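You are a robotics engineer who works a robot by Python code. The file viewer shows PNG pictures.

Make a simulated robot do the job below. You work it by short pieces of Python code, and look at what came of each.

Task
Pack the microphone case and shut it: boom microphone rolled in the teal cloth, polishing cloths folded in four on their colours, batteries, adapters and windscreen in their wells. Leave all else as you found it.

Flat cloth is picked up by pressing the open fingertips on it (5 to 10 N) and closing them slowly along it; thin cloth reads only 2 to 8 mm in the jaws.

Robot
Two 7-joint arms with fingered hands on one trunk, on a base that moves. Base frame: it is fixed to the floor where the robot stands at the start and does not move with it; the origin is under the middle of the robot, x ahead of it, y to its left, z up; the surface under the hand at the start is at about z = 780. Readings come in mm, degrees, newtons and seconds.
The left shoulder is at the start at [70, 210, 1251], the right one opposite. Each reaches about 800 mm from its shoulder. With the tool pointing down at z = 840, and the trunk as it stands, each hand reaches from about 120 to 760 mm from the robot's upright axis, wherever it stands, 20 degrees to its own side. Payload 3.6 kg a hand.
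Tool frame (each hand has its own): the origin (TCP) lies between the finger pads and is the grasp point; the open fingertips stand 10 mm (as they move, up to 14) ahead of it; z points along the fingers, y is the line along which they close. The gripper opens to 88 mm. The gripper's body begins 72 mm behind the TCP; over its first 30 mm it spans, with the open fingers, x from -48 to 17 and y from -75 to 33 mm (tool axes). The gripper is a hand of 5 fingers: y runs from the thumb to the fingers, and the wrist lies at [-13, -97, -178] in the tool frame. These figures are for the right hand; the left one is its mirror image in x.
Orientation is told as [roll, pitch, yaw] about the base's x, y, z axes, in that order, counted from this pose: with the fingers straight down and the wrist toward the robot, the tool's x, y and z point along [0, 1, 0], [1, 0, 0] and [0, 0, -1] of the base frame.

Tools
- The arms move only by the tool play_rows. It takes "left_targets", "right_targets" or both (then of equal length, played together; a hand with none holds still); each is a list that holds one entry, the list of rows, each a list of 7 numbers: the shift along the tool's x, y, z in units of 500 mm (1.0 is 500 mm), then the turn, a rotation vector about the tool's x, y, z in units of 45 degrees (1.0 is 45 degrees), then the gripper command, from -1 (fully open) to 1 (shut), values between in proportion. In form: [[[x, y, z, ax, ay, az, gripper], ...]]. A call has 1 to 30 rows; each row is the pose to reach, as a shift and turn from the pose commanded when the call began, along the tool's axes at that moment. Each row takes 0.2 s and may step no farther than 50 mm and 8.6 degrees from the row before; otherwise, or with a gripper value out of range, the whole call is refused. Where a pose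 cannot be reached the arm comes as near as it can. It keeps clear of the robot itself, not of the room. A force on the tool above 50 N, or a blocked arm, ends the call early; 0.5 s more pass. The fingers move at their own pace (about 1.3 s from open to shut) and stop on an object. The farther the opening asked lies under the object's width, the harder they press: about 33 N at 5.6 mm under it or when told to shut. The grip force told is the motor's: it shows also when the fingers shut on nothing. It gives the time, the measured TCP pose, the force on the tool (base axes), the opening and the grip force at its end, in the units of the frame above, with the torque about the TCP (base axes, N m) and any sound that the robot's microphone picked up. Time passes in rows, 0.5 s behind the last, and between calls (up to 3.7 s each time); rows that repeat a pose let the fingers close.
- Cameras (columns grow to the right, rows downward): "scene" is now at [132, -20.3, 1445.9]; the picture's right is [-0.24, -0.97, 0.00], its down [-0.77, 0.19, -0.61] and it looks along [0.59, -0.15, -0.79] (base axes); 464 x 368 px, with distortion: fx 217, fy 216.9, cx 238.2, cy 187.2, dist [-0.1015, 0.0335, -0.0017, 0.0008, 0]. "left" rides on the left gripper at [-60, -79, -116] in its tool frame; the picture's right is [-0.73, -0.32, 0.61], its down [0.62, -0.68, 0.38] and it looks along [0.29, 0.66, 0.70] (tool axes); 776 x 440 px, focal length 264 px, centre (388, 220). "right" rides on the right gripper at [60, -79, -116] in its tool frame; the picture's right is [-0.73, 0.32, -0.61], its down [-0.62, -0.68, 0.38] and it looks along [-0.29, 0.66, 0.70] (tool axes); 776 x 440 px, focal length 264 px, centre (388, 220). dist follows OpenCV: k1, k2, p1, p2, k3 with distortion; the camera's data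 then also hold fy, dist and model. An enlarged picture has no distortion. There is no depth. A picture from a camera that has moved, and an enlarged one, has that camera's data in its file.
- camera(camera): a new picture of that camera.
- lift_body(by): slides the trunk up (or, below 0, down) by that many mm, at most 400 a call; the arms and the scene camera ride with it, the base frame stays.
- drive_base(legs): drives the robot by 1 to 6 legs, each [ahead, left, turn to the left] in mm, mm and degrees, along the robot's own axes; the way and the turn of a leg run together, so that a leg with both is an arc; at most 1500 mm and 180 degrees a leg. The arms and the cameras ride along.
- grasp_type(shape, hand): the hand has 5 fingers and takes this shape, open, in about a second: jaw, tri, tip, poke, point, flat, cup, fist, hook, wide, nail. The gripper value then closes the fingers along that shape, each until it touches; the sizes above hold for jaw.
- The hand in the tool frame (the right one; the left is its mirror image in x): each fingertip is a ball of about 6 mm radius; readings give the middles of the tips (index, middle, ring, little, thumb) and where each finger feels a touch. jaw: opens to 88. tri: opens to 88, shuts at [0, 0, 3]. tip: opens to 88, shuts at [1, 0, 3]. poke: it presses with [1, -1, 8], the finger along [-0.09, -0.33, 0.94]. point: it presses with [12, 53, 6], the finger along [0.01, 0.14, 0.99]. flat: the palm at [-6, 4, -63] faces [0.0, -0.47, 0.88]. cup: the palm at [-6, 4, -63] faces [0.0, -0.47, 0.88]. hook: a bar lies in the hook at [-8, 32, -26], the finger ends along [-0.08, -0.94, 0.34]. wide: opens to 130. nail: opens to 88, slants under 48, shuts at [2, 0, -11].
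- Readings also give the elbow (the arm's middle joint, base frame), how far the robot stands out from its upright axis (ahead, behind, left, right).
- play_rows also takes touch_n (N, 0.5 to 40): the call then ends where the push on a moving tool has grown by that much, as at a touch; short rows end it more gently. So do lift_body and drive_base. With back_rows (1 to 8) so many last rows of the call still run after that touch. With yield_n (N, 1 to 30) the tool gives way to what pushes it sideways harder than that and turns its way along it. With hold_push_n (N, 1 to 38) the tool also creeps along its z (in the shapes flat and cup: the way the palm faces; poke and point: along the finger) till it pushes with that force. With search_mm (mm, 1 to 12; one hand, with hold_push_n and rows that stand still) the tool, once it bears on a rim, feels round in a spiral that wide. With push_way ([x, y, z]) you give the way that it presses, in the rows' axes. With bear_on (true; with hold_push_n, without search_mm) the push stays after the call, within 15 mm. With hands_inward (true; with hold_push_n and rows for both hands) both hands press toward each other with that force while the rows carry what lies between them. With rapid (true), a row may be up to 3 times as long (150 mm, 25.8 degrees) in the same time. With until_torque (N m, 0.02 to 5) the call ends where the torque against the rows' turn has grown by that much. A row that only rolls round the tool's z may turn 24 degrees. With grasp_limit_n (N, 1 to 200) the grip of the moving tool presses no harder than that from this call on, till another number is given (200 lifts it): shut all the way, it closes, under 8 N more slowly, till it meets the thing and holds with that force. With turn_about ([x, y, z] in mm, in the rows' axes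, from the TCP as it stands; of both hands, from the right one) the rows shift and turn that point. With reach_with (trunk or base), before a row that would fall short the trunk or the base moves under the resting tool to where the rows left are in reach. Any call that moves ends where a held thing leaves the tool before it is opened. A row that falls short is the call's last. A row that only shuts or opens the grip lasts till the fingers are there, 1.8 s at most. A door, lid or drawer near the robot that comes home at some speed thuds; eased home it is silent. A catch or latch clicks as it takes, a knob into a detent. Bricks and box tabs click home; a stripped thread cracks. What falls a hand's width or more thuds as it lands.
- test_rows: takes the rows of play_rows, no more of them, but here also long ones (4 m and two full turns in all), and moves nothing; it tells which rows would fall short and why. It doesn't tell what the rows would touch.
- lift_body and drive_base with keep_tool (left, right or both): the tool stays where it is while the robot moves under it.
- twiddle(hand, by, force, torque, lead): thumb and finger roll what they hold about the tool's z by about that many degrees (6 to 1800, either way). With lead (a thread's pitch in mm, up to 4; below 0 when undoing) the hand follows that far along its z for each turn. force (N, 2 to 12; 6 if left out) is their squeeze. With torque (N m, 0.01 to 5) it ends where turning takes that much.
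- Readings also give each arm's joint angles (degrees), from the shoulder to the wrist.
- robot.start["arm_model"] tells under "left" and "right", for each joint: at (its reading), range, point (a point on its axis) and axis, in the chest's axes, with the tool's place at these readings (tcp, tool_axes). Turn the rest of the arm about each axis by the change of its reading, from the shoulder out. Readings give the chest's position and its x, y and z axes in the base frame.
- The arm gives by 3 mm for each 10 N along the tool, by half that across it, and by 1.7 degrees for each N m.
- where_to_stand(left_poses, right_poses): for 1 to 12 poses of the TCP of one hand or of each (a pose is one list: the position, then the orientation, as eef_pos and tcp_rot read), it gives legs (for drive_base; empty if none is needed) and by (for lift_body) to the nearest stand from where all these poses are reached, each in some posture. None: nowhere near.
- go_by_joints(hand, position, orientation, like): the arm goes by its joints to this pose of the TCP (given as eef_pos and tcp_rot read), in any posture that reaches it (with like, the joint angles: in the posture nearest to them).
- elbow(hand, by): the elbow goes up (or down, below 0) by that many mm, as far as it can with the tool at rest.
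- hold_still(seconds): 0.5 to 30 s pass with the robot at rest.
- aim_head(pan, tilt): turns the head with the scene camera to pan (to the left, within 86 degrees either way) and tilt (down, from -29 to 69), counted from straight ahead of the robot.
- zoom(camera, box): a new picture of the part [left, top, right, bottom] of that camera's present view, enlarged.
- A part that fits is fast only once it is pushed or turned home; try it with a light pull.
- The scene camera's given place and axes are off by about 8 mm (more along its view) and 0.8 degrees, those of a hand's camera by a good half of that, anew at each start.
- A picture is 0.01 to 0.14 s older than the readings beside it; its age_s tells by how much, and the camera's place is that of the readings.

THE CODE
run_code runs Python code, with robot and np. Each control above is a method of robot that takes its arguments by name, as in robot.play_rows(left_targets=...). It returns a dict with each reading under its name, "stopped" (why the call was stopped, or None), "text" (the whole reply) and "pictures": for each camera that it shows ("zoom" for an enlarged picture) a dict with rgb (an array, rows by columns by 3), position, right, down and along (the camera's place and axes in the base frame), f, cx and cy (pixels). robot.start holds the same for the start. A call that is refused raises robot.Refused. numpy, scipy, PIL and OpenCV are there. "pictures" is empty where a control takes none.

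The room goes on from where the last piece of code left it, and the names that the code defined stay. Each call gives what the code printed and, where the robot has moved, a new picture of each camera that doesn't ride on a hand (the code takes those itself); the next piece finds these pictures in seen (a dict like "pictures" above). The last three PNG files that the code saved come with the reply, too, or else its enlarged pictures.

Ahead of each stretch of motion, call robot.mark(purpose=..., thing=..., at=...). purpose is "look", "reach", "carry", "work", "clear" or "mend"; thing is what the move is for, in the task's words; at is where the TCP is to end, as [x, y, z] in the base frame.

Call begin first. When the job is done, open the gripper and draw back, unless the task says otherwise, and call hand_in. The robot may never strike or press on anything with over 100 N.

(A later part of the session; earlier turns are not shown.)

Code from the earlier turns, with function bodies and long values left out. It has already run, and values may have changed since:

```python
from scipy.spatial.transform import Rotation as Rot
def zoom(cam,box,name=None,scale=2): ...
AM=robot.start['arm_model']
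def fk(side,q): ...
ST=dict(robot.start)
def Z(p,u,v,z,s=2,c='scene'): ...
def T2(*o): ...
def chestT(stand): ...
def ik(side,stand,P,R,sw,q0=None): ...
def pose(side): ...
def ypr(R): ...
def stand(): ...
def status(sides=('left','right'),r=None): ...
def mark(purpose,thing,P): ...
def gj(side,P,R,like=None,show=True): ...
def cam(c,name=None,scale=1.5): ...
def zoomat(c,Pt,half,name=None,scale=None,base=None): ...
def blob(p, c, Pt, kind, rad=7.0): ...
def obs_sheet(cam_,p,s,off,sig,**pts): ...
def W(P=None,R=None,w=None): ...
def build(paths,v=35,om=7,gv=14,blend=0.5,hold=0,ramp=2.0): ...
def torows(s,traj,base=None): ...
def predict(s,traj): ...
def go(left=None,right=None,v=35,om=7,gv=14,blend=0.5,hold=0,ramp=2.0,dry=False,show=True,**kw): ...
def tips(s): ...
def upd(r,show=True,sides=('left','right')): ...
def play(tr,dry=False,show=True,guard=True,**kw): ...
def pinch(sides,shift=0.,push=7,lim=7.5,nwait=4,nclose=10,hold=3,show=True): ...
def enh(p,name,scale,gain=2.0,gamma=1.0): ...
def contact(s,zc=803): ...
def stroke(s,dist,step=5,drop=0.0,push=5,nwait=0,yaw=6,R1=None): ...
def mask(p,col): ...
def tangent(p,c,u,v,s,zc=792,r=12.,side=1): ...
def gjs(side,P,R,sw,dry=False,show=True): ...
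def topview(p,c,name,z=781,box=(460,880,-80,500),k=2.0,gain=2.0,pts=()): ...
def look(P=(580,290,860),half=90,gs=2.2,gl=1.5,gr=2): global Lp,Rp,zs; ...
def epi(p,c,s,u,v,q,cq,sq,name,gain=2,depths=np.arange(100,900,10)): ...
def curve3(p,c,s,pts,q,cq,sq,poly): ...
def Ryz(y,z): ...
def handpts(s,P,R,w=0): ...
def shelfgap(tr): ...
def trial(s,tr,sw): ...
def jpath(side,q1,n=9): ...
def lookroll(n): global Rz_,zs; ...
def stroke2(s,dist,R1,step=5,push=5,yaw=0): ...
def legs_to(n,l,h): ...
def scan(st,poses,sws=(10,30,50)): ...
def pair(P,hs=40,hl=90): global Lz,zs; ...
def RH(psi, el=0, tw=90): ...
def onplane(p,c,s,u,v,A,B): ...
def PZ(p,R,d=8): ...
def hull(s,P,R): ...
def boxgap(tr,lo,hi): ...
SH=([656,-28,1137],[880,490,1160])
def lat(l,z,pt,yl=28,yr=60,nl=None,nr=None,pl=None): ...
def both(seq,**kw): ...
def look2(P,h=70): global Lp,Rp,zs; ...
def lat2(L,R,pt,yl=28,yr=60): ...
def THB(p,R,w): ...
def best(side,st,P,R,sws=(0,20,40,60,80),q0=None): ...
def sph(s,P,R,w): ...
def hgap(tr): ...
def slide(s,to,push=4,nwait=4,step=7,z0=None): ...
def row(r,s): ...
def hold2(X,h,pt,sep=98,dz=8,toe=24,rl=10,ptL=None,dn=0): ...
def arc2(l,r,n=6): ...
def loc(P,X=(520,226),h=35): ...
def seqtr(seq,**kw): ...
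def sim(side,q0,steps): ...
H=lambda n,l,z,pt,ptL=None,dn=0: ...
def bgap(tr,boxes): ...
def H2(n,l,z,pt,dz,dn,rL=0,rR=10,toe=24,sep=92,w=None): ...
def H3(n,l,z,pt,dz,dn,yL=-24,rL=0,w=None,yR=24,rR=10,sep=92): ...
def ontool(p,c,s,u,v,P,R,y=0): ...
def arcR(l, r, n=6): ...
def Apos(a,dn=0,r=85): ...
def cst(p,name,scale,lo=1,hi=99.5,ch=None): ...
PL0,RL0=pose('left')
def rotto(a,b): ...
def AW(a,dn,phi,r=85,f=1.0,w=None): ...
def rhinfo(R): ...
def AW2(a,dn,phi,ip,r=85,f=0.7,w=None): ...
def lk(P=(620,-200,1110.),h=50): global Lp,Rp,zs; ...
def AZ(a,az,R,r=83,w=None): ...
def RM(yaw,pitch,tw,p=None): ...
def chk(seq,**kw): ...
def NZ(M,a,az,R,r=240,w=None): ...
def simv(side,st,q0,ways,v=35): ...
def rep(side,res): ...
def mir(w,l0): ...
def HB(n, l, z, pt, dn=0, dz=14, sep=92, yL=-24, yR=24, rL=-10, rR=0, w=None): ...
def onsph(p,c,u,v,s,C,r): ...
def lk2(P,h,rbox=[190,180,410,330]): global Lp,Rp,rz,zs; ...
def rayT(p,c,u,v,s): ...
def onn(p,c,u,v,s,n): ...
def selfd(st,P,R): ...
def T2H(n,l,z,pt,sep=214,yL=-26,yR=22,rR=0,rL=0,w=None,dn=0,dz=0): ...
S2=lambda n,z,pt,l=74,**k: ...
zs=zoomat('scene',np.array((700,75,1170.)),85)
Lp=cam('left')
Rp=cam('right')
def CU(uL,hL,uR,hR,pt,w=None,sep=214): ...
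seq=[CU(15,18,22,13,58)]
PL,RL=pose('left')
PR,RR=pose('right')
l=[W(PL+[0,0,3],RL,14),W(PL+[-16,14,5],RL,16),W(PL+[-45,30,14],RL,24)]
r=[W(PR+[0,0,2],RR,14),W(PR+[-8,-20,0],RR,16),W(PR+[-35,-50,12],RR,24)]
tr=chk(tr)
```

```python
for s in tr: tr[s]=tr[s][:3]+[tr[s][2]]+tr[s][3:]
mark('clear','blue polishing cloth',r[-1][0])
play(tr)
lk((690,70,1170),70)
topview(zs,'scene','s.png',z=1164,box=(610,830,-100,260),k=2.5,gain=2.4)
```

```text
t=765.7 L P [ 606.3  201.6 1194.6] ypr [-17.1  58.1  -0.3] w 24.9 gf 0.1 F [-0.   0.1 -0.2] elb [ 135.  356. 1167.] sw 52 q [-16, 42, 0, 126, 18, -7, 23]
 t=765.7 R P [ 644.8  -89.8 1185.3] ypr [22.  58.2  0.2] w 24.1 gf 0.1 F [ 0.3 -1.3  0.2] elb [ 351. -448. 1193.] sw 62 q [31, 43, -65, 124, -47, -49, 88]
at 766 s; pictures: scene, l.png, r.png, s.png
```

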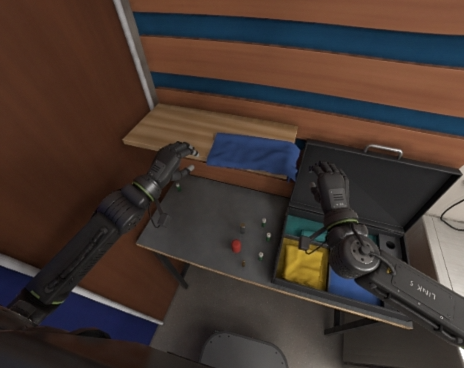

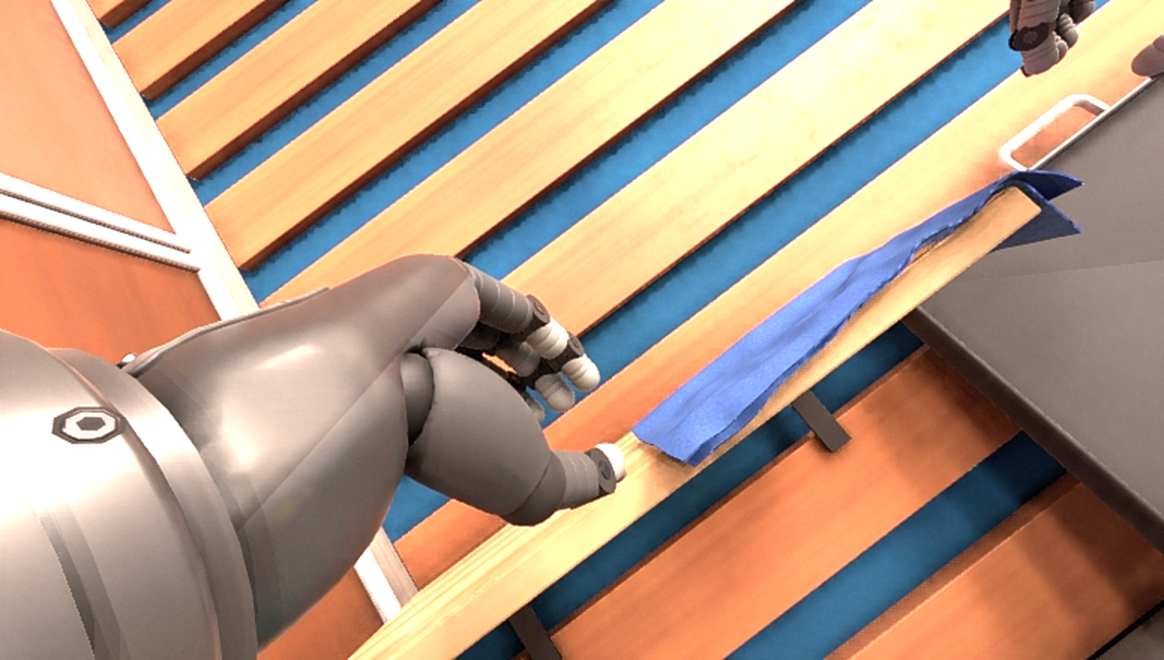

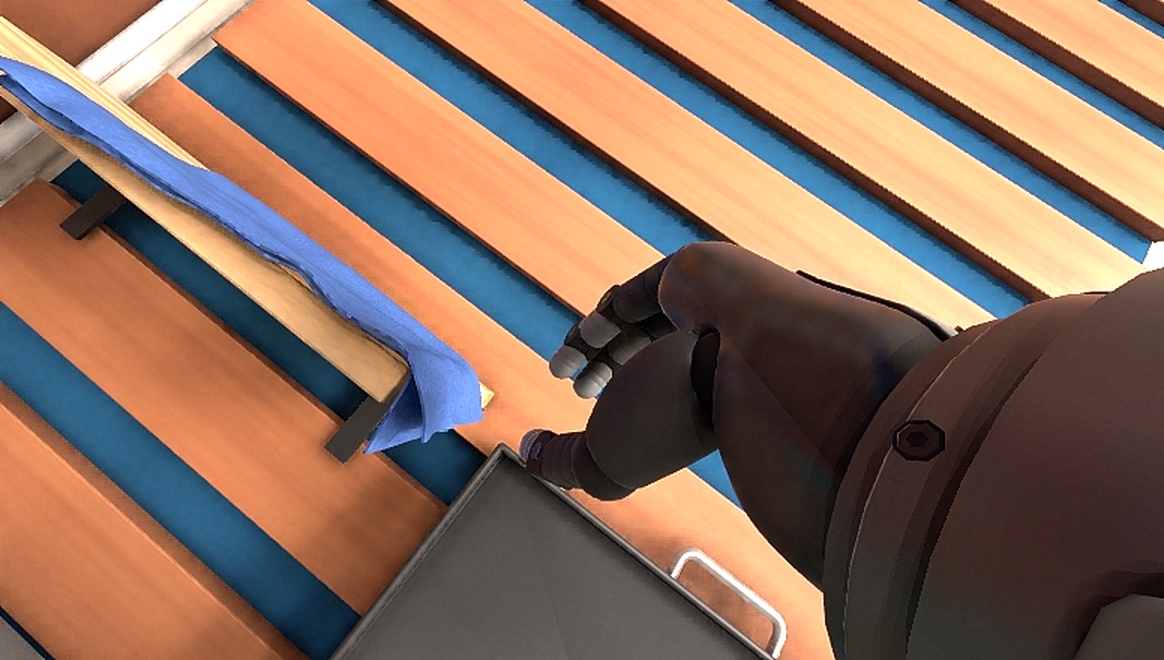

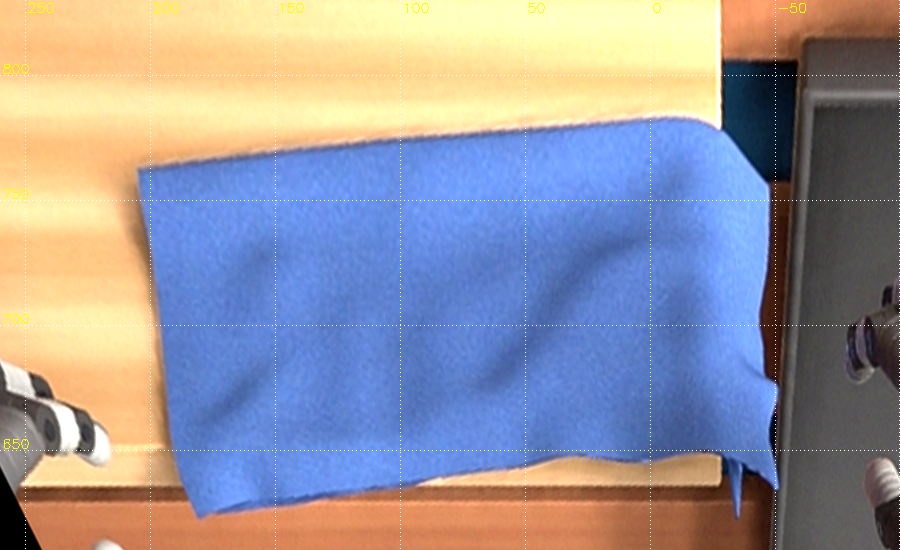

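```python
z2=zoomat('scene',np.array((710,-35,1150.)),38);enh(z2,'s.png',2,2.6)
lz=zoom('left',[630,80,760,180]);enh(lz,'l.png',1.5,2.0)
rz=zoom('right',[215,200,345,315]);enh(rz,'r.png',1.5,2.4)
```

```text
at 766 s; pictures: s.png, l.png, r.png
```

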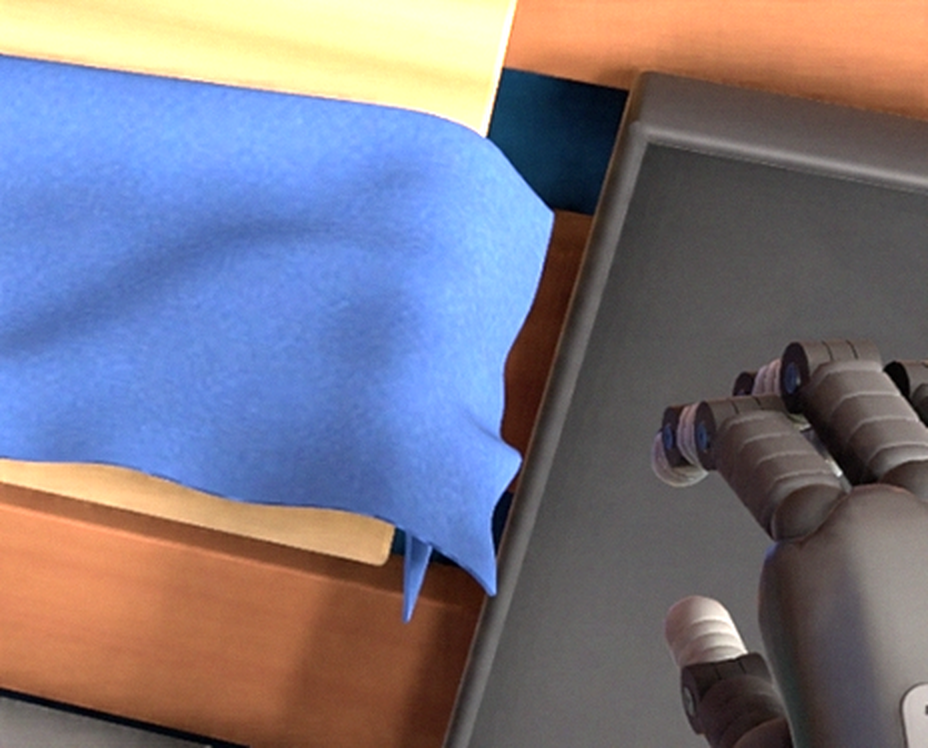

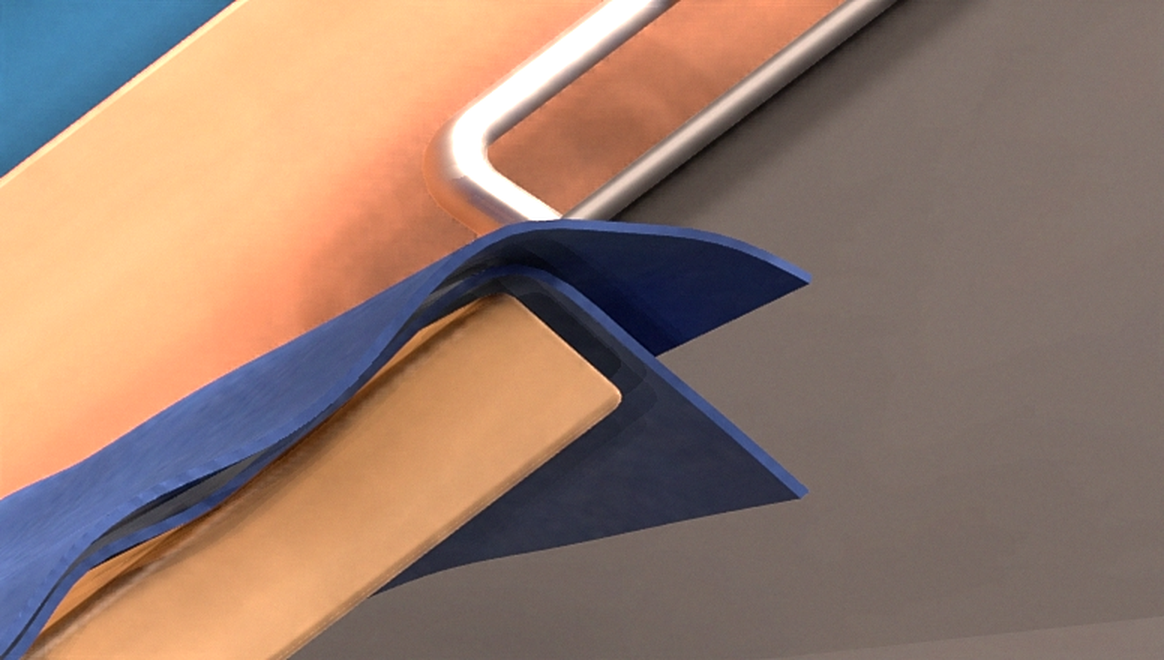

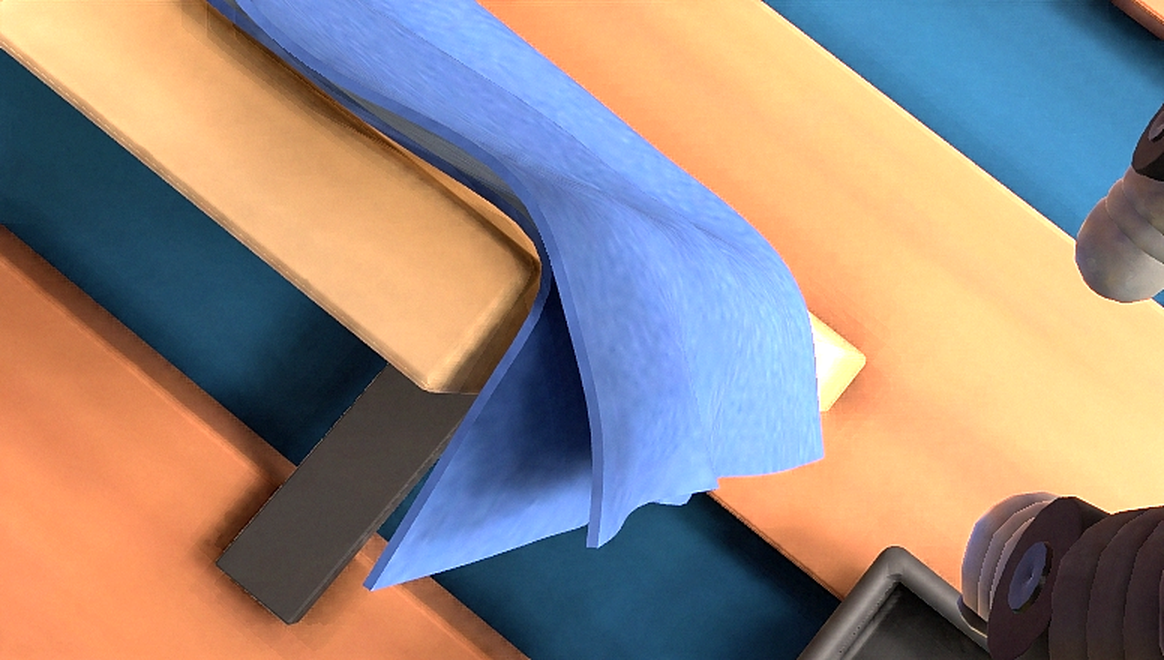

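```python
print('C',T2((z2,'scene',2,407,621),(rz,'right',1.5,369,588),(lz,'left',1.5,805,495)))
print('D',T2((z2,'scene',2,493,595),(rz,'right',1.5,592,546),(lz,'left',1.5,809,281)))
print('F',T2((z2,'scene',2,553,213),(rz,'right',1.5,823,458)))
print('bump',T2((z2,'scene',2,520,460),(rz,'right',1.5,718,487)))
print('shelf low',T2((z2,'scene',2,386,563),(rz,'right',1.5,430,390),(lz,'left',1.5,621,399)))
print('shelf top',T2((rz,'right',1.5,538,265),(lz,'left',1.5,508,293)))
print('shelf back top',T2((z2,'scene',2,500,60),(rz,'right',1.5,865,360)))
print(AM['right']['range'],AM['left']['range'])
print([k for k in ST])
```

```text
C (array([ 662.7,  -34.2, 1120.1]), [2.3, 1.2, 1.4])
D (array([ 660.6,  -50.6, 1137.8]), [2.4, 1.3, 1.6])
F (array([ 777.2,  -47.2, 1145.8]), [1.0, 1.0])
bump (array([ 692.2,  -51.2, 1145.9]), [0.7, 0.7])
shelf low (array([ 660.3,  -26.2, 1140. ]), [2.4, 1.4, 1.5])
shelf top (array([ 660.8,  -24.9, 1156.9]), [1.0, 1.0])
shelf back top (array([ 815.3,  -30.9, 1160.5]), [3.8, 3.8])
[[-66.0, 170.0], [-23.0, 147.0], [-147.0, 147.0], [2.0, 144.0], [-164.0, 164.0], [-81.0, 81.0], [-172.0, 172.0]] [[-66.0, 170.0], [-23.0, 147.0], [-147.0, 147.0], [2.0, 144.0], [-164.0, 164.0], [-81.0, 81.0], [-172.0, 172.0]]
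['stopped', 'text', 'time_s', 'left_eef_pos', 'left_tcp_rot', 'left_wrist_force', 'left_torque', 'left_gripper_width', 'left_finger_force', 'left_shape', 'left_fingertips', 'left_joint angles', 'left_elbow', 'right_eef_pos', 'right_tcp_rot', 'right_wrist_force', 'right_torque', 'right_gripper_width', 'right_finger_force', 'right_shape', 'right_fingertips', 'right_joint angles', 'right_elbow', 'trunk travel left (down, up)', 'robot x, y, heading', 'stands out', 'chest position', 'chest axes', 'head pan, tilt', 'pictures', 'arm_model', "left joints allow a turn about the tool's z of", 'stopped in row 7 (left hand)', 'left_mean force', 'right_mean force', 'stopped in row 6 (left hand)', "right joints allow a turn about the tool's z of", 'stopped in row 3 (right hand)', 'stopped in row 3 (left hand)', 'stopped in row 5 (left hand)', 'right hand out of reach, approached as far as the arm can']
at 766 s; pictures: none, as the robot has not moved
```

```python
PLp=np.array([675,-49,1164.]);PRp=np.array([766,-40,1163.])
res=[]
for n in (140,180,220):
  for l in (-250,-300,-350):
    for h in (10,25,40,55):
      st=(n,l,h,1395)
      bl=best('left',st,PLp,RH(35,-12,0));br=best('right',st,PRp,RH(85,-12,0))
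      res.append((min(bl[0],br[0]),st,bl,br))
res.sort(key=lambda x:-x[0])
for m,st,bl,br in res[:14]: print(round(m),st,'L',round(bl[0]),bl[1].round(),bl[2].round(),'R',round(br[0]),br[1].round(),br[2].round())
p=cam('scene');z3=zoom('scene',[150,260,430,368]);enh(z3,'s.png',2,3)
```

```text
26 (220, -350, 25, 1395) L 26 [  8.  13. -43. 100.  79.  55. -81.] [ 230.  -61. 1097.] R 34 [ 47.  15. -65.  54.  19.  47.  34.] [ 604. -462. 1199.]
25 (180, -350, 25, 1395) L 27 [ 14.   8. -43.  92.  79.  54. -79.] [ 228.  -68. 1103.] R 25 [ 48.   5. -44.  35.  -9.  56.  49.] [ 554. -415. 1206.]
23 (220, -300, 25, 1395) L 23 [  0.  -0. -37.  99.  64.  48. -79.] [ 223.  -87. 1088.] R 36 [ 34.  17. -40.  65. -13.  45.  52.] [ 568. -448. 1159.]
22 (220, -250, 10, 1395) L 22 [ -6.   4. -35. 107.  66.  59. -86.] [ 244.  -27. 1087.] R 27 [ 49.  10. -69.  51.   9.  54.  44.] [ 564. -427. 1202.]
22 (220, -300, 10, 1395) L 27 [  -9.    4.  -25.  110. -115.  -50.   99.] [ 227.  -74. 1088.] R 22 [ 53.  -1. -72.  37.  12.  57.  43.] [ 565. -419. 1217.]
21 (220, -250, 25, 1395) L 21 [   2.   -2.  -46.   96. -114.  -55.   97.] [ 235.  -46. 1090.] R 35 [ 36.  30. -54.  72.  10.  46.  41.] [ 589. -458. 1182.]
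20 (180, -300, 25, 1395) L 20 [  15.    6.  -50.   90. -100.  -61.   97.] [ 241.  -31. 1104.] R 28 [ 47.  19. -60.  50.  11.  53.  43.] [ 571. -434. 1203.]
18 (140, -350, 40, 1395) L 18 [ 37.  -4. -69.  65. -89. -63. 111.] [ 235.  -59. 1158.] R 27 [ 44.  28. -49.  47.  11.  54.  43.] [ 569. -430. 1206.]
16 (180, -250, 25, 1395) L 16 [   7.   -7.  -43.   87. -116.  -54.   99.] [ 231.  -57. 1098.] R 29 [ 42.  26. -54.  59.   7.  52.  46.] [ 564. -431. 1194.]
15 (140, -250, 25, 1395) L 15 [  22.   -3.  -55.   77. -100.  -66.   99.] [ 250.  -13. 1119.] R 20 [ 49.  21. -55.  41.   5.  61.  50.] [ 539. -391. 1212.]
15 (140, -300, 25, 1395) L 21 [  21.    1.  -49.   81. -101.  -60.  101.] [ 237.  -43. 1115.] R 15 [ 55.   9. -60.  24.   8.  66.  48.] [ 538. -374. 1232.]
14 (180, -250, 10, 1395) L 23 [ -0.   0. -32.  99.  66.  56. -84.] [ 238.  -41. 1088.] R 14 [ 55.  -1. -67.  25.   7.  67.  50.] [ 534. -368. 1231.]
13 (140, -300, 40, 1395) L 13 [ 37.  -8. -74.  64. -87. -68. 108.] [ 246.  -32. 1160.] R 28 [ 36.  35. -42.  57.   8.  53.  46.] [ 563. -429. 1196.]
13 (180, -250, 40, 1395) L 13 [ 22. -10. -67.  74.  79.  63. -79.] [ 244.  -27. 1124.] R 25 [ 14.  18.   5.  76. -45.  56.  75.] [ 508. -379. 1121.]
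at 766 s; pictures: s.png
```

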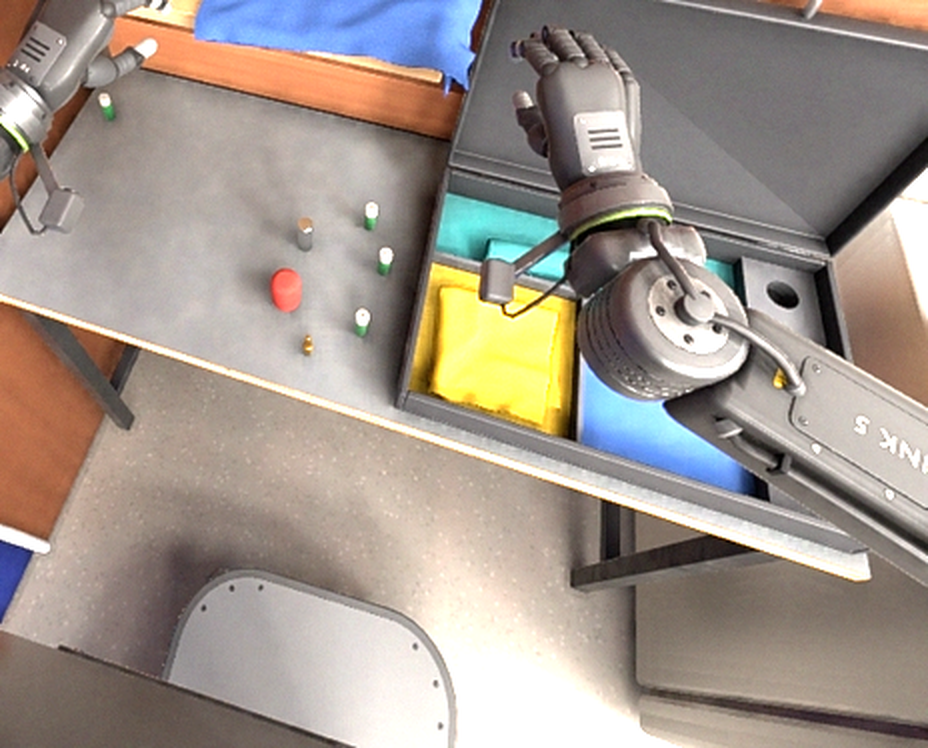

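```python
for z in (200,260,320):
    print(z,[Z(z3,*uv,z).round()[:2].tolist() for uv in [(170,680),(185,610),(215,578),(255,568),(380,600),(425,625),(450,680),(455,745)]])
print('leg',Z(z3,574,587,0).round(),Z(z3,574,570,0).round(),'left leg',Z(z3,128,428,0).round(),'cab',Z(z3,640,745,0).round(),Z(z3,638,600,0).round())
print(stand(),ST['chest position'],ST['trunk travel left (down, up)'])
```

```text
200 [[154.0, 158.0], [242.0, 170.0], [297.0, 139.0], [331.0, 79.0], [352.0, -134.0], [342.0, -211.0], [286.0, -260.0], [215.0, -279.0]]
260 [[159.0, 150.0], [243.0, 162.0], [296.0, 132.0], [328.0, 74.0], [348.0, -129.0], [339.0, -203.0], [286.0, -250.0], [217.0, -268.0]]
320 [[164.0, 142.0], [244.0, 153.0], [295.0, 125.0], [325.0, 70.0], [344.0, -124.0], [335.0, -194.0], [285.0, -240.0], [220.0, -257.0]]
leg [ 495. -498.   -0.] [ 523. -497.    0.] left leg [495. 444.   0.] cab [ 303. -617.    0.] [ 511. -615.    0.]
(np.float64(123.22949594303954), np.float64(-60.27280754722151), 3.0, 1394.9) [100.5, -96.7, 1394.9] [-931.0, 9.0]
at 766 s; pictures: none, as the robot has not moved
```

```python
qL=np.array(ST['left_joint angles']);qR=np.array(ST['right_joint angles'])
for st in [(200,-320,25,1395),(190,-330,30,1395),(210,-330,20,1395)]:
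  for yl,el in ((30,-12),(30,-22)):
    print(st,yl,el)
    RLp=RH(yl,el,0);RRp=RH(82,el,0)
    rep('left',simv('left',st,qL,[[W((625,-15,1160),RLp,44)],[W((675,-10,1155),RLp,44)],[W(PLp,RLp,0)]]))
    rep('right',simv('right',st,qR,[[W((755,-100,1170),RRp,44)],[W(PRp,RRp,0)]]))
```

```text
(200, -320, 25, 1395) 30 -12
Traceback (most recent call last):
  File "code381", line 6, in <module>
    rep('left',simv('left',st,qL,[[W((625,-15,1160),RLp,44)],[W((675,-10,1155),RLp,44)],[W(PLp,RLp,0)]]))
               ~~~~^^^^^^^^^^^^^^^^^^^^^^^^^^^^^^^^^^^^^^^^^^^^^^^^^^^^^^^^^^^^^^^^^^^^^^^^^^^^^^^^^^^^^
  File "code312", line 9, in simv
    o=predict(side,build({side:[w]},v=v)[side]);q=o[-1,5:];res.append((o[:,4].max(),o[-1,:4],q,o))
                   ~~~~~^^^^^^^^^^^^^^^^
  File "code15", line 10, in build
    for (p,r,w) in paths[s]:
        ^^^^^^^
ValueError: not enough values to unpack (expected 3, got 1)
at 766 s; pictures: none, as the robot has not moved
```

```python
for st in [(200,-320,25,1395),(190,-330,30,1395),(210,-330,20,1395)]:
  for yl,el in ((30,-12),(30,-22)):
    print(st,yl,el)
    RLp=RH(yl,el,0);RRp=RH(82,el,0)
    rep('left',simv('left',st,qL,[W((625,-15,1160),RLp,44),W((675,-10,1155),RLp,44),W(PLp,RLp,0)]))
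    rep('right',simv('right',st,qR,[W((755,-100,1170),RRp,44),W(PRp,RRp,0)]))
```

```text
(200, -320, 25, 1395) 30 -12
   l err 0.0 marg 1.0 [ 185. -224. 1113.  -34.] [-14. -22.  -5. 107. -15.  22.  -8.]
   l err 0.0 marg 0.0 [ 230. -206. 1111.  -32.] [ -5. -23.  -3.  96. -10.  23. -15.]
   l err 0.0 marg 0.0 [ 219. -215. 1113.  -32.] [ -7. -23. -11.  98.   4.  24. -30.]
   r err 1032.3 marg 0.0 [ 654. -457. 1341.  132.] [  84.   24. -140.   83.  -80.  -81.  172.]
   r err 524.4 marg 0.0 [ 582. -676. 1328.  105.] [  65.   68. -108.  121.  -92.  -43.  172.]
(200, -320, 25, 1395) 30 -22
   l err 0.0 marg 1.0 [ 179. -227. 1114.  -32.] [-16. -22.  -8. 114.   5.   6. -29.]
   l err 0.0 marg 0.0 [ 225. -211. 1112.  -31.] [ -6. -23.  -6. 104.  17.   8. -42.]
   l err 0.0 marg 0.0 [ 215. -220. 1114.  -31.] [ -9. -23. -14. 105.  42.  12. -69.]
   r err 407.8 marg 0.0 [ 583. -682. 1359.  109.] [  79.   70. -114.  109.  -88.  -29.  172.]
   r err 571.3 marg 0.0 [ 657. -441. 1376.  141.] [  91.   20. -147.   74. -102.  -81.  172.]
(190, -330, 30, 1395) 30 -12
   l err 0.0 marg 2.0 [ 185. -224. 1110.  -32.] [-10. -21.  -8. 102. -15.  22.  -8.]
   l err 0.0 marg 0.0 [ 230. -206. 1113.  -30.] [ -0. -23.  -6.  90. -10.  24. -15.]
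   l err 0.0 marg 0.0 [ 219. -216. 1114.  -30.] [ -3. -23. -13.  92.   4.  24. -30.]
   r err 714.5 marg 0.0 [ 435. -277. 1614.  179.] [ 147.  -23. -147.   88. -164.    4.    2.]
   r err 1.0 marg 0.0 [ 602. -462. 1211.   71.] [  48.   26.  -69.   59. -148.  -47. -154.]
(190, -330, 30, 1395) 30 -22
   l err 0.0 marg 1.0 [ 181. -230. 1112.  -31.] [-11. -22. -10. 109.   1.   5. -25.]
   l err 0.0 marg 0.0 [ 224. -209. 1113.  -29.] [ -2. -23.  -9.  98.  19.   8. -43.]
   l err 0.0 marg 0.0 [ 214. -219. 1114.  -29.] [ -4. -23. -17.  99.  44.  12. -70.]
   r err 129.7 marg 0.0 [ 566. -697. 1343.   96.] [  46.   78.  -62.   88. -139.   -6.  172.]
   r err 291.5 marg 0.0 [ 656. -544. 1392.  134.] [  95.   46. -145.   88.  -76.  -51.  172.]
(210, -330, 20, 1395) 30 -12
   l err 0.0 marg 3.0 [ 187. -228. 1111.  -31.] [-17. -20.   0. 112. -14.  22.  -6.]
   l err 0.0 marg 1.0 [ 235. -219. 1109.  -31.] [ -7. -22.   3. 102. -14.  22.  -8.]
   l err 0.0 marg 0.0 [ 224. -230. 1113.  -33.] [-10. -23.  -5. 104.  -2.  23. -23.]
   r err 281.5 marg 0.0 [ 653. -486. 1365.  139.] [  89.   20. -147.   86.  -81.  -72.  172.]
   r err 97.1 marg 0.0 [ 635. -405. 1350.  141.] [  86.    4. -147.   71.  -65.  -77.  172.]
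(210, -330, 20, 1395) 30 -22
   l err 0.0 marg 1.0 [ 186. -240. 1117.  -33.] [-18. -22.  -1. 119. -20.   6.  -2.]
   l err 0.0 marg 0.0 [ 231. -226. 1111.  -31.] [ -9. -23.   0. 110.  -3.   6. -20.]
   l err 0.0 marg 0.0 [ 219. -235. 1114.  -33.] [-12. -23.  -7. 111.  36.   9. -62.]
   r err 459.7 marg 0.0 [ 627. -386. 1346.  138.] [  85.    0. -147.   80.  -56.  -81.  168.]
   r err 46.5 marg 0.0 [ 641. -413. 1379.  141.] [  91.    6. -147.   77.  -62.  -68.  169.]
at 766 s; pictures: none, as the robot has not moved
```

```python
leg=legs_to(200,-320,25);print(leg)
mark('reach','blue polishing cloth',(550,104,1194))
upd(robot.drive_base(legs=[leg]));print(stand());status()
upd(robot.aim_head(pan=5,tilt=45))
lk((710,-35,1150),50)
```

```text
[11.728312999765024, -272.2540599237334, 22.0]
 t=768.2 L P [ 552.4  103.6 1195.3] ypr [ 4.9 58.2 -0.2] w 24.9 gf 0.1 F [-0.5 -0.1  0.4] elb [  62.   72. 1169.] sw 52 q [-16, 42, 0, 126, 18, -8, 23]
 t=768.2 R P [ 697.5 -153.7 1185.6] ypr [43.9 58.2  0.3] w 24.1 gf 0.1 F [-0.1  0.3 -0.9] elb [ 557. -595. 1192.] sw 62 q [31, 43, -65, 124, -47, -49, 88]
(np.float64(204.0127539264837), np.float64(-323.88886401871247), 25.299999999999997, 1394.0)
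 t=768.2 L P [ 552.4  103.6 1195.3] ypr [ 4.9 58.2 -0.2] w 24.9 gf 0.1 F [-0.5 -0.1  0.4] elb [  62.   72. 1169.] sw 52 q [-16, 42, 0, 126, 18, -8, 23]
 t=768.2 R P [ 697.5 -153.7 1185.6] ypr [43.9 58.2  0.3] w 24.1 gf 0.1 F [-0.1  0.3 -0.9] elb [ 557. -595. 1192.] sw 62 q [31, 43, -65, 124, -47, -49, 88]
 t=769.3 L P [ 551.5  104.2 1194.2] ypr [ 5.  58.2 -0.3] w 24.9 gf 0.0 F [ 0.1  0.3 -0.6] elb [  62.   72. 1169.] sw 52 q [-16, 42, 0, 126, 18, -7, 23]
 t=769.3 R P [ 696.6 -153.2 1186.4] ypr [44.  58.3  0.2] w 24.1 gf 0.1 F [ 0.5 -0.7  1.1] elb [ 557. -595. 1192.] sw 62 q [31, 43, -65, 124, -47, -49, 88]
at 769 s; pictures: scene, s.png, l.png, r.png
```

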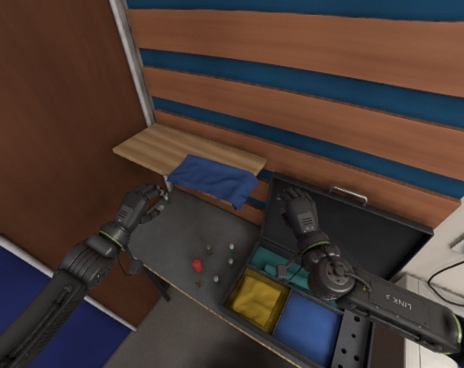

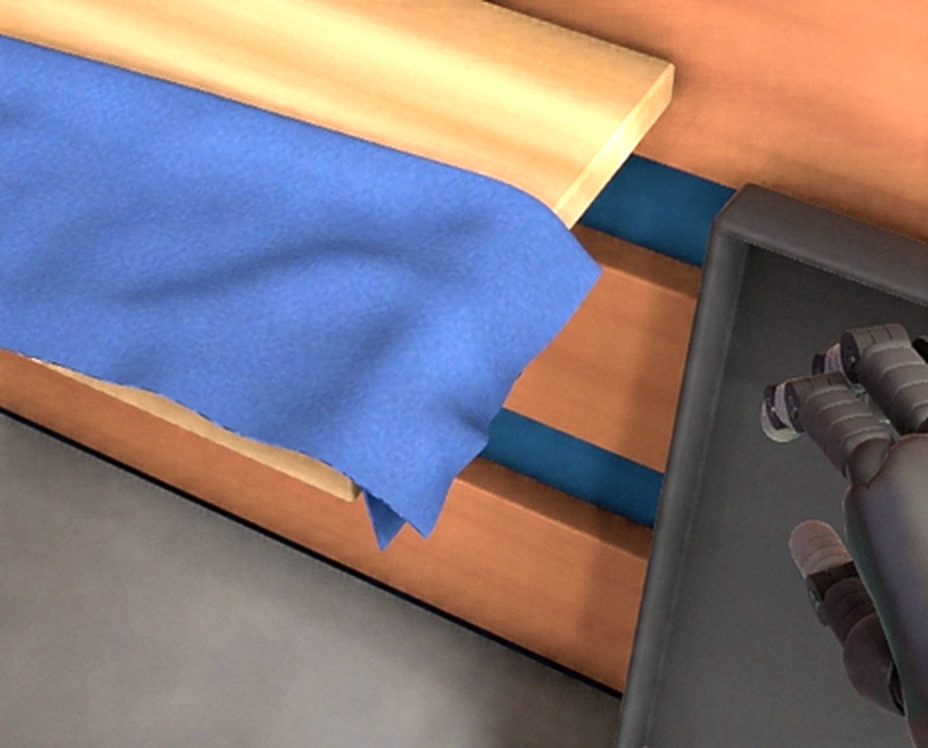

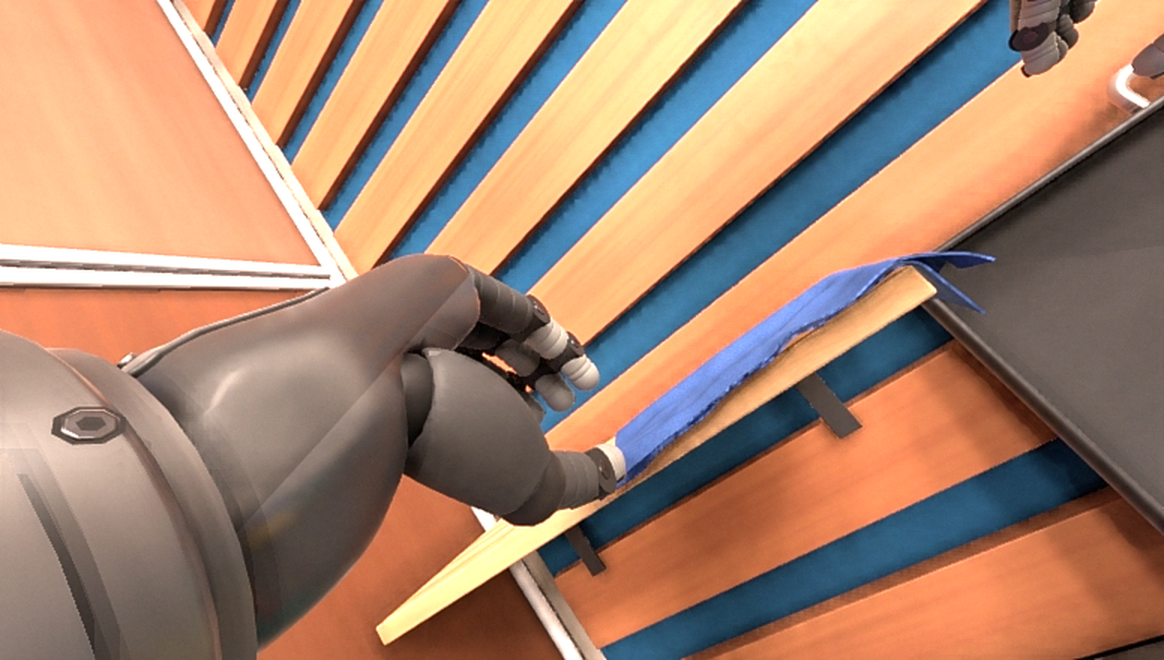

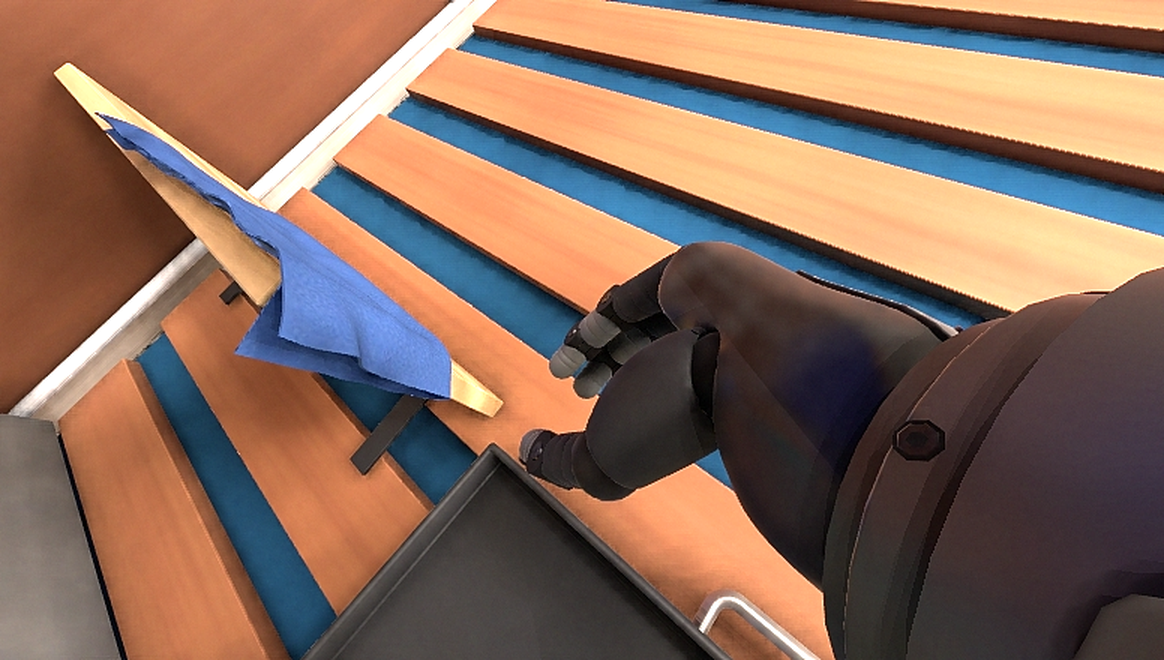

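```python
print('C',T2((zs,'scene',2,382,548),(Rp,'right',1.5,235,352),(Lp,'left',1.5,984,312)))
print('D',T2((zs,'scene',2,428,537),(Rp,'right',1.5,279,336),(Lp,'left',1.5,994,258)))
print('F',T2((zs,'scene',2,600,270),(Rp,'right',1.5,449,397)))
print('shelf low',T2((zs,'scene',2,354,499),(Rp,'right',1.5,261,307),(Lp,'left',1.5,936,292)))
print('shelf back top',T2((zs,'scene',2,673,65),(Rp,'right',1.5,502,402)))
print('lid corner',T2((zs,'scene',2,716,226),(Rp,'right',1.5,494,446)))
LID=([822,-530,1000],[875,-60,1137]);HAN=([830,-350,1130],[870,-240,1170]);WALL=([872,-900,0],[900,900,2000])
def jpath(side,q0,q1,w=24,n=20,boxes=None):
    c,Rc_=chestT(stand());tr={side:[]};E=[];Wr=[]
    for t in np.linspace(0,1,n):
        p,Rm,pts=fk(side,np.array(q0)*(1-t)+np.array(q1)*t);tr[side].append((c+Rc_@p,Rc_@Rm,w));E.append(c+Rc_@pts[3])
    print(' tcp',[tr[side][i][0].round().tolist() for i in range(0,n,3)]+[tr[side][-1][0].round().tolist()])
    print(' elb',[E[i].round().tolist() for i in (0,n//2,n-1)],'hgap',hgap(tr),'bgap',bgap(tr,boxes or [SH,LID,HAN,WALL]))
    return tr
RRp=RH(85,-12,0);PR0=np.array([755,-110,1165.])
for sw in (40,55,70):
    q,e,E,s=ik('right',stand(),PR0,RRp,sw,np.array([45,20,-55,65,10,48,45.]));print(sw,q.round(),round(e,1),E.round())
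    jpath('right',qR,q)
```

```text
C (array([ 660.3,  -35.2, 1120.6]), [1.4, 0.4, 1.4])
D (array([ 658.3,  -52. , 1138.4]), [1.7, 0.3, 1.9])
F (array([ 777.1,  -48.1, 1144.8]), [0.3, 0.3])
shelf low (array([ 659.3,  -27. , 1139.5]), [1.5, 0.8, 1.3])
shelf back top (array([ 873.7,  -27.5, 1156.9]), [0.6, 0.6])
lid corner (array([ 831.4,  -67.8, 1131.2]), [1.2, 1.2])
40 [ 28.  22. -34.  71. -17.  47.  57.] 0.0 [ 543. -506. 1150.]
 tcp [[697.0, -156.0, 1189.0], [711.0, -128.0, 1169.0], [724.0, -107.0, 1155.0], [734.0, -94.0, 1148.0], [741.0, -88.0, 1147.0], [748.0, -91.0, 1153.0], [753.0, -104.0, 1162.0], [755.0, -110.0, 1165.0]]
 elb [[560.0, -600.0, 1194.0], [555.0, -550.0, 1168.0], [543.0, -506.0, 1150.0]] hgap (232, 0, (15, 15)) bgap {'right': (16.0, 19.0, 1.0, 14.0)}
55 [ 34.  28. -49.  71.   3.  45.  45.] 0.0 [ 568. -523. 1174.]
 tcp [[697.0, -156.0, 1189.0], [705.0, -130.0, 1153.0], [711.0, -110.0, 1129.0], [716.0, -97.0, 1117.0], [722.0, -91.0, 1120.0], [732.0, -92.0, 1134.0], [748.0, -103.0, 1156.0], [755.0, -110.0, 1165.0]]
 elb [[560.0, -600.0, 1194.0], [566.0, -560.0, 1182.0], [568.0, -523.0, 1174.0]] hgap (228, 9, (0, 5)) bgap {'right': (16.0, 19.0, 1.0, 14.0)}
70 [ 43.  33. -66.  71.  24.  48.  33.] 0.0 [ 593. -532. 1203.]
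 tcp [[697.0, -156.0, 1189.0], [696.0, -129.0, 1139.0], [693.0, -111.0, 1105.0], [691.0, -98.0, 1092.0], [697.0, -92.0, 1097.0], [714.0, -92.0, 1119.0], [743.0, -103.0, 1152.0], [755.0, -110.0, 1165.0]]
 elb [[560.0, -600.0, 1194.0], [578.0, -564.0, 1196.0], [593.0, -532.0, 1203.0]] hgap (219, 10, (0, 5)) bgap {'right': (16.0, 19.0, 1.0, 14.0)}
at 769 s; pictures: none, as the robot has not moved
```

```python
RRp=RH(82,-12,0);PR0=np.array([756,-108,1165.])
q,e,E,s=ik('right',stand(),PR0,RRp,45,np.array([45,20,-55,65,10,48,45.]));print(q.round(),e)
mark('reach','blue polishing cloth',PR0)
gj('right',PR0,RRp,like=q)
RLp=RH(33,-12,0);PL0=np.array([628,-12,1158.])
qL=np.array(ST['left_joint angles'])
for sw in (-15,0,15,30):
    q,e,E,s=ik('left',stand(),PL0,RLp,sw,np.array([0,0,-30,100,60,45,-70.]));print(sw,q.round(),round(e,1),E.round())
    jpath('left',qL,q,boxes=[SH])
```

```text
[ 29.  24. -39.  73.  -8.  42.  49.] 3.9760271006544706e-07
Traceback (most recent call last):
  File "code385", line 4, in <module>
    gj('right',PR0,RRp,like=q)
    ~~^^^^^^^^^^^^^^^^^^^^^^^^
  File "code10", line 27, in gj
    return upd(robot.go_by_joints(**kw),show,(side,))
               ~~~~~~~~~~~~~~~~~~^^^^^^
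Refused: it found no way there; nothing moved
at 769 s; pictures: scene
```

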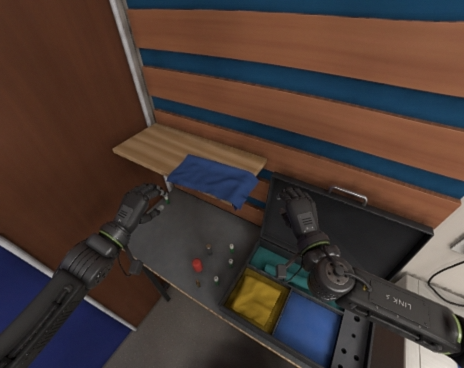

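```python
R1=RH(70,-14,0);P1=np.array([715,-125,1185.])
q,e,E,s=ik('right',stand(),P1,R1,48,np.array([30,25,-40,80,0,35,45.]));print(q.round(),e)
qR=np.array(ST['right_joint angles']);jpath('right',qR,q)
mark('reach','blue polishing cloth',P1)
gj('right',P1,R1,like=q)
```

```text
[ 19.  32. -42.  98.  23.  22.  15.] 8.994606496391392e-12
 tcp [[697.0, -156.0, 1189.0], [692.0, -139.0, 1156.0], [684.0, -124.0, 1136.0], [677.0, -113.0, 1130.0], [676.0, -106.0, 1137.0], [684.0, -107.0, 1155.0], [705.0, -118.0, 1177.0], [715.0, -125.0, 1185.0]]
 elb [[560.0, -600.0, 1194.0], [541.0, -583.0, 1169.0], [519.0, -570.0, 1147.0]] hgap (213, 12, (0, 0)) bgap {'right': (56.1, 13.0, 0.0, 0.0)}
Traceback (most recent call last):
  File "code386", line 5, in <module>
    gj('right',P1,R1,like=q)
    ~~^^^^^^^^^^^^^^^^^^^^^^
  File "code10", line 27, in gj
    return upd(robot.go_by_joints(**kw),show,(side,))
               ~~~~~~~~~~~~~~~~~~^^^^^^
Refused: it found no way there; nothing moved
at 769 s; pictures: scene
```

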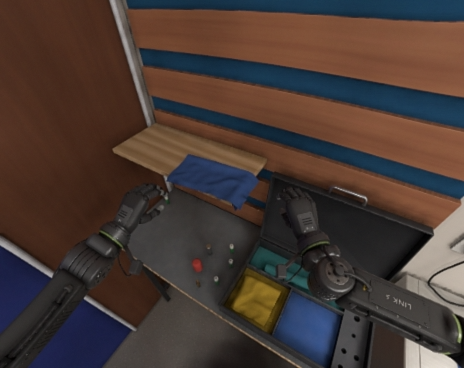

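```python
RRp=RH(82,-12,0);PR0=np.array([752,-108,1168.])
q,e,E,s=ik('right',stand(),PR0,RRp,38,np.array([28,22,-34,71,-17,47,57.]));print(q.round(),e)
tj=jpath('right',qR,q,n=21)
P0,R0=pose('right');dP=P0-tj['right'][0][0];dR=Rot.from_matrix(R0@tj['right'][0][1].T).as_rotvec()
rows=[]
from scipy.interpolate import interp1d
c,Rc_=chestT(stand());N=18
for k in range(1,N+1):
    t=k/N;t=0.5*t+0.5*(3*t*t-2*t**3)
    p,Rm,_=fk('right',qR*(1-t)+q*t);rows.append((c+Rc_@p+dP*(1-t),Rot.from_rotvec(dR*(1-t)).as_matrix()@Rc_@Rm,24+20*t))
tr={'right':rows};chk(tr);o=predict('right',rows);print(o[:,5:].round())
```

```text
[ 26.  21. -32.  75. -18.  42.  56.] 1.8971287212072994e-10
 tcp [[697.0, -156.0, 1189.0], [709.0, -130.0, 1172.0], [720.0, -110.0, 1160.0], [728.0, -96.0, 1153.0], [736.0, -89.0, 1152.0], [742.0, -90.0, 1155.0], [748.0, -98.0, 1163.0], [752.0, -108.0, 1168.0]]
 elb [[560.0, -600.0, 1194.0], [551.0, -554.0, 1166.0], [533.0, -509.0, 1144.0]] hgap (232, 0, (15, 15)) bgap {'right': (29.2, 20.0, 1.0, 14.0)}
n 18 hgap (229, 0, (15, 15))
  right err 0.0 elb [ 493. -465. 1119.   15.] q [ 20.   9. -12.  76. -49.  50.  74.] qmin [ 19.   9. -67.  76. -68. -48.  74.] qmax [ 38.  43. -12. 122. -44.  50. 105.]
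[[ 32.  43. -65. 122. -46. -48.  88.]
 [ 33.  43. -66. 120. -45. -45.  88.]
 [ 35.  42. -66. 118. -44. -41.  88.]
 [ 36.  42. -67. 115. -44. -37.  89.]
 [ 37.  41. -67. 113. -44. -33.  90.]
 [ 38.  41. -66. 110. -45. -28.  92.]
 [ 38.  40. -65. 106. -48. -22.  95.]
 [ 36.  38. -62. 103. -53. -16.  99.]
 [ 32.  35. -55. 100. -61.  -7. 104.]
 [ 25.  29. -42.  96. -68.   5. 105.]
 [ 21.  22. -31.  93. -68.  17.  99.]
 [ 20.  18. -26.  90. -64.  24.  93.]
 [ 19.  15. -22.  87. -61.  30.  88.]
 [ 19.  13. -19.  84. -58.  36.  84.]
 [ 20.  12. -17.  82. -55.  40.  80.]
 [ 20.  10. -15.  79. -52.  44.  78.]
 [ 20.   9. -13.  78. -50.  48.  75.]
 [ 20.   9. -12.  76. -49.  50.  74.]]
at 769 s; pictures: none, as the robot has not moved
```

```python
t=play(tr,dry=True)
mark('reach','blue polishing cloth',PR0)
play(tr)
RLp=RH(33,-12,0);PL0=np.array([628,-14,1158.])
trl=build({'left':[W(PL0,RLp,44)]},v=25);chk(trl);print(bgap(trl,[SH]))
t=play(trl,dry=True)
lk((710,-35,1150),50)
```

```text
18 rows; reach ok
  right elbow l range -596.0 -465.0 end elb [ 493. -465. 1119.] sw 15.0 maxerr 0.0 q [ 20.   9. -12.  76. -49.  50.  74.]
 t=773.5 R P [ 752.6 -109.1 1167.5] ypr [81.8 78.  -0.2] w 43.0 gf 0.0 F [-1.1 -0.3 -0.3] elb [ 500. -474. 1125.] sw 20 q [21, 12, -16, 76, -42, 48, 70]
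n 8 hgap (106, 7, (15, 15))
  left err 0.0 elb [ 177. -199. 1102.  -25.] q [-14. -15. -12. 106.  16.  24. -38.] qmin [-15. -17. -12. 106. -15.  -9. -38.] qmax [-14.  39.   0. 127.  17.  24.  22.]
{'left': (22.6, 7.0, 0.0, 0.0)}
8 rows; reach ok
  left elbow l range -207.0 54.0 end elb [ 177. -199. 1102.] sw -25.0 maxerr 0.0 q [-14. -15. -12. 106.  16.  24. -38.]
at 774 s; pictures: scene, s.png, l.png, r.png
```

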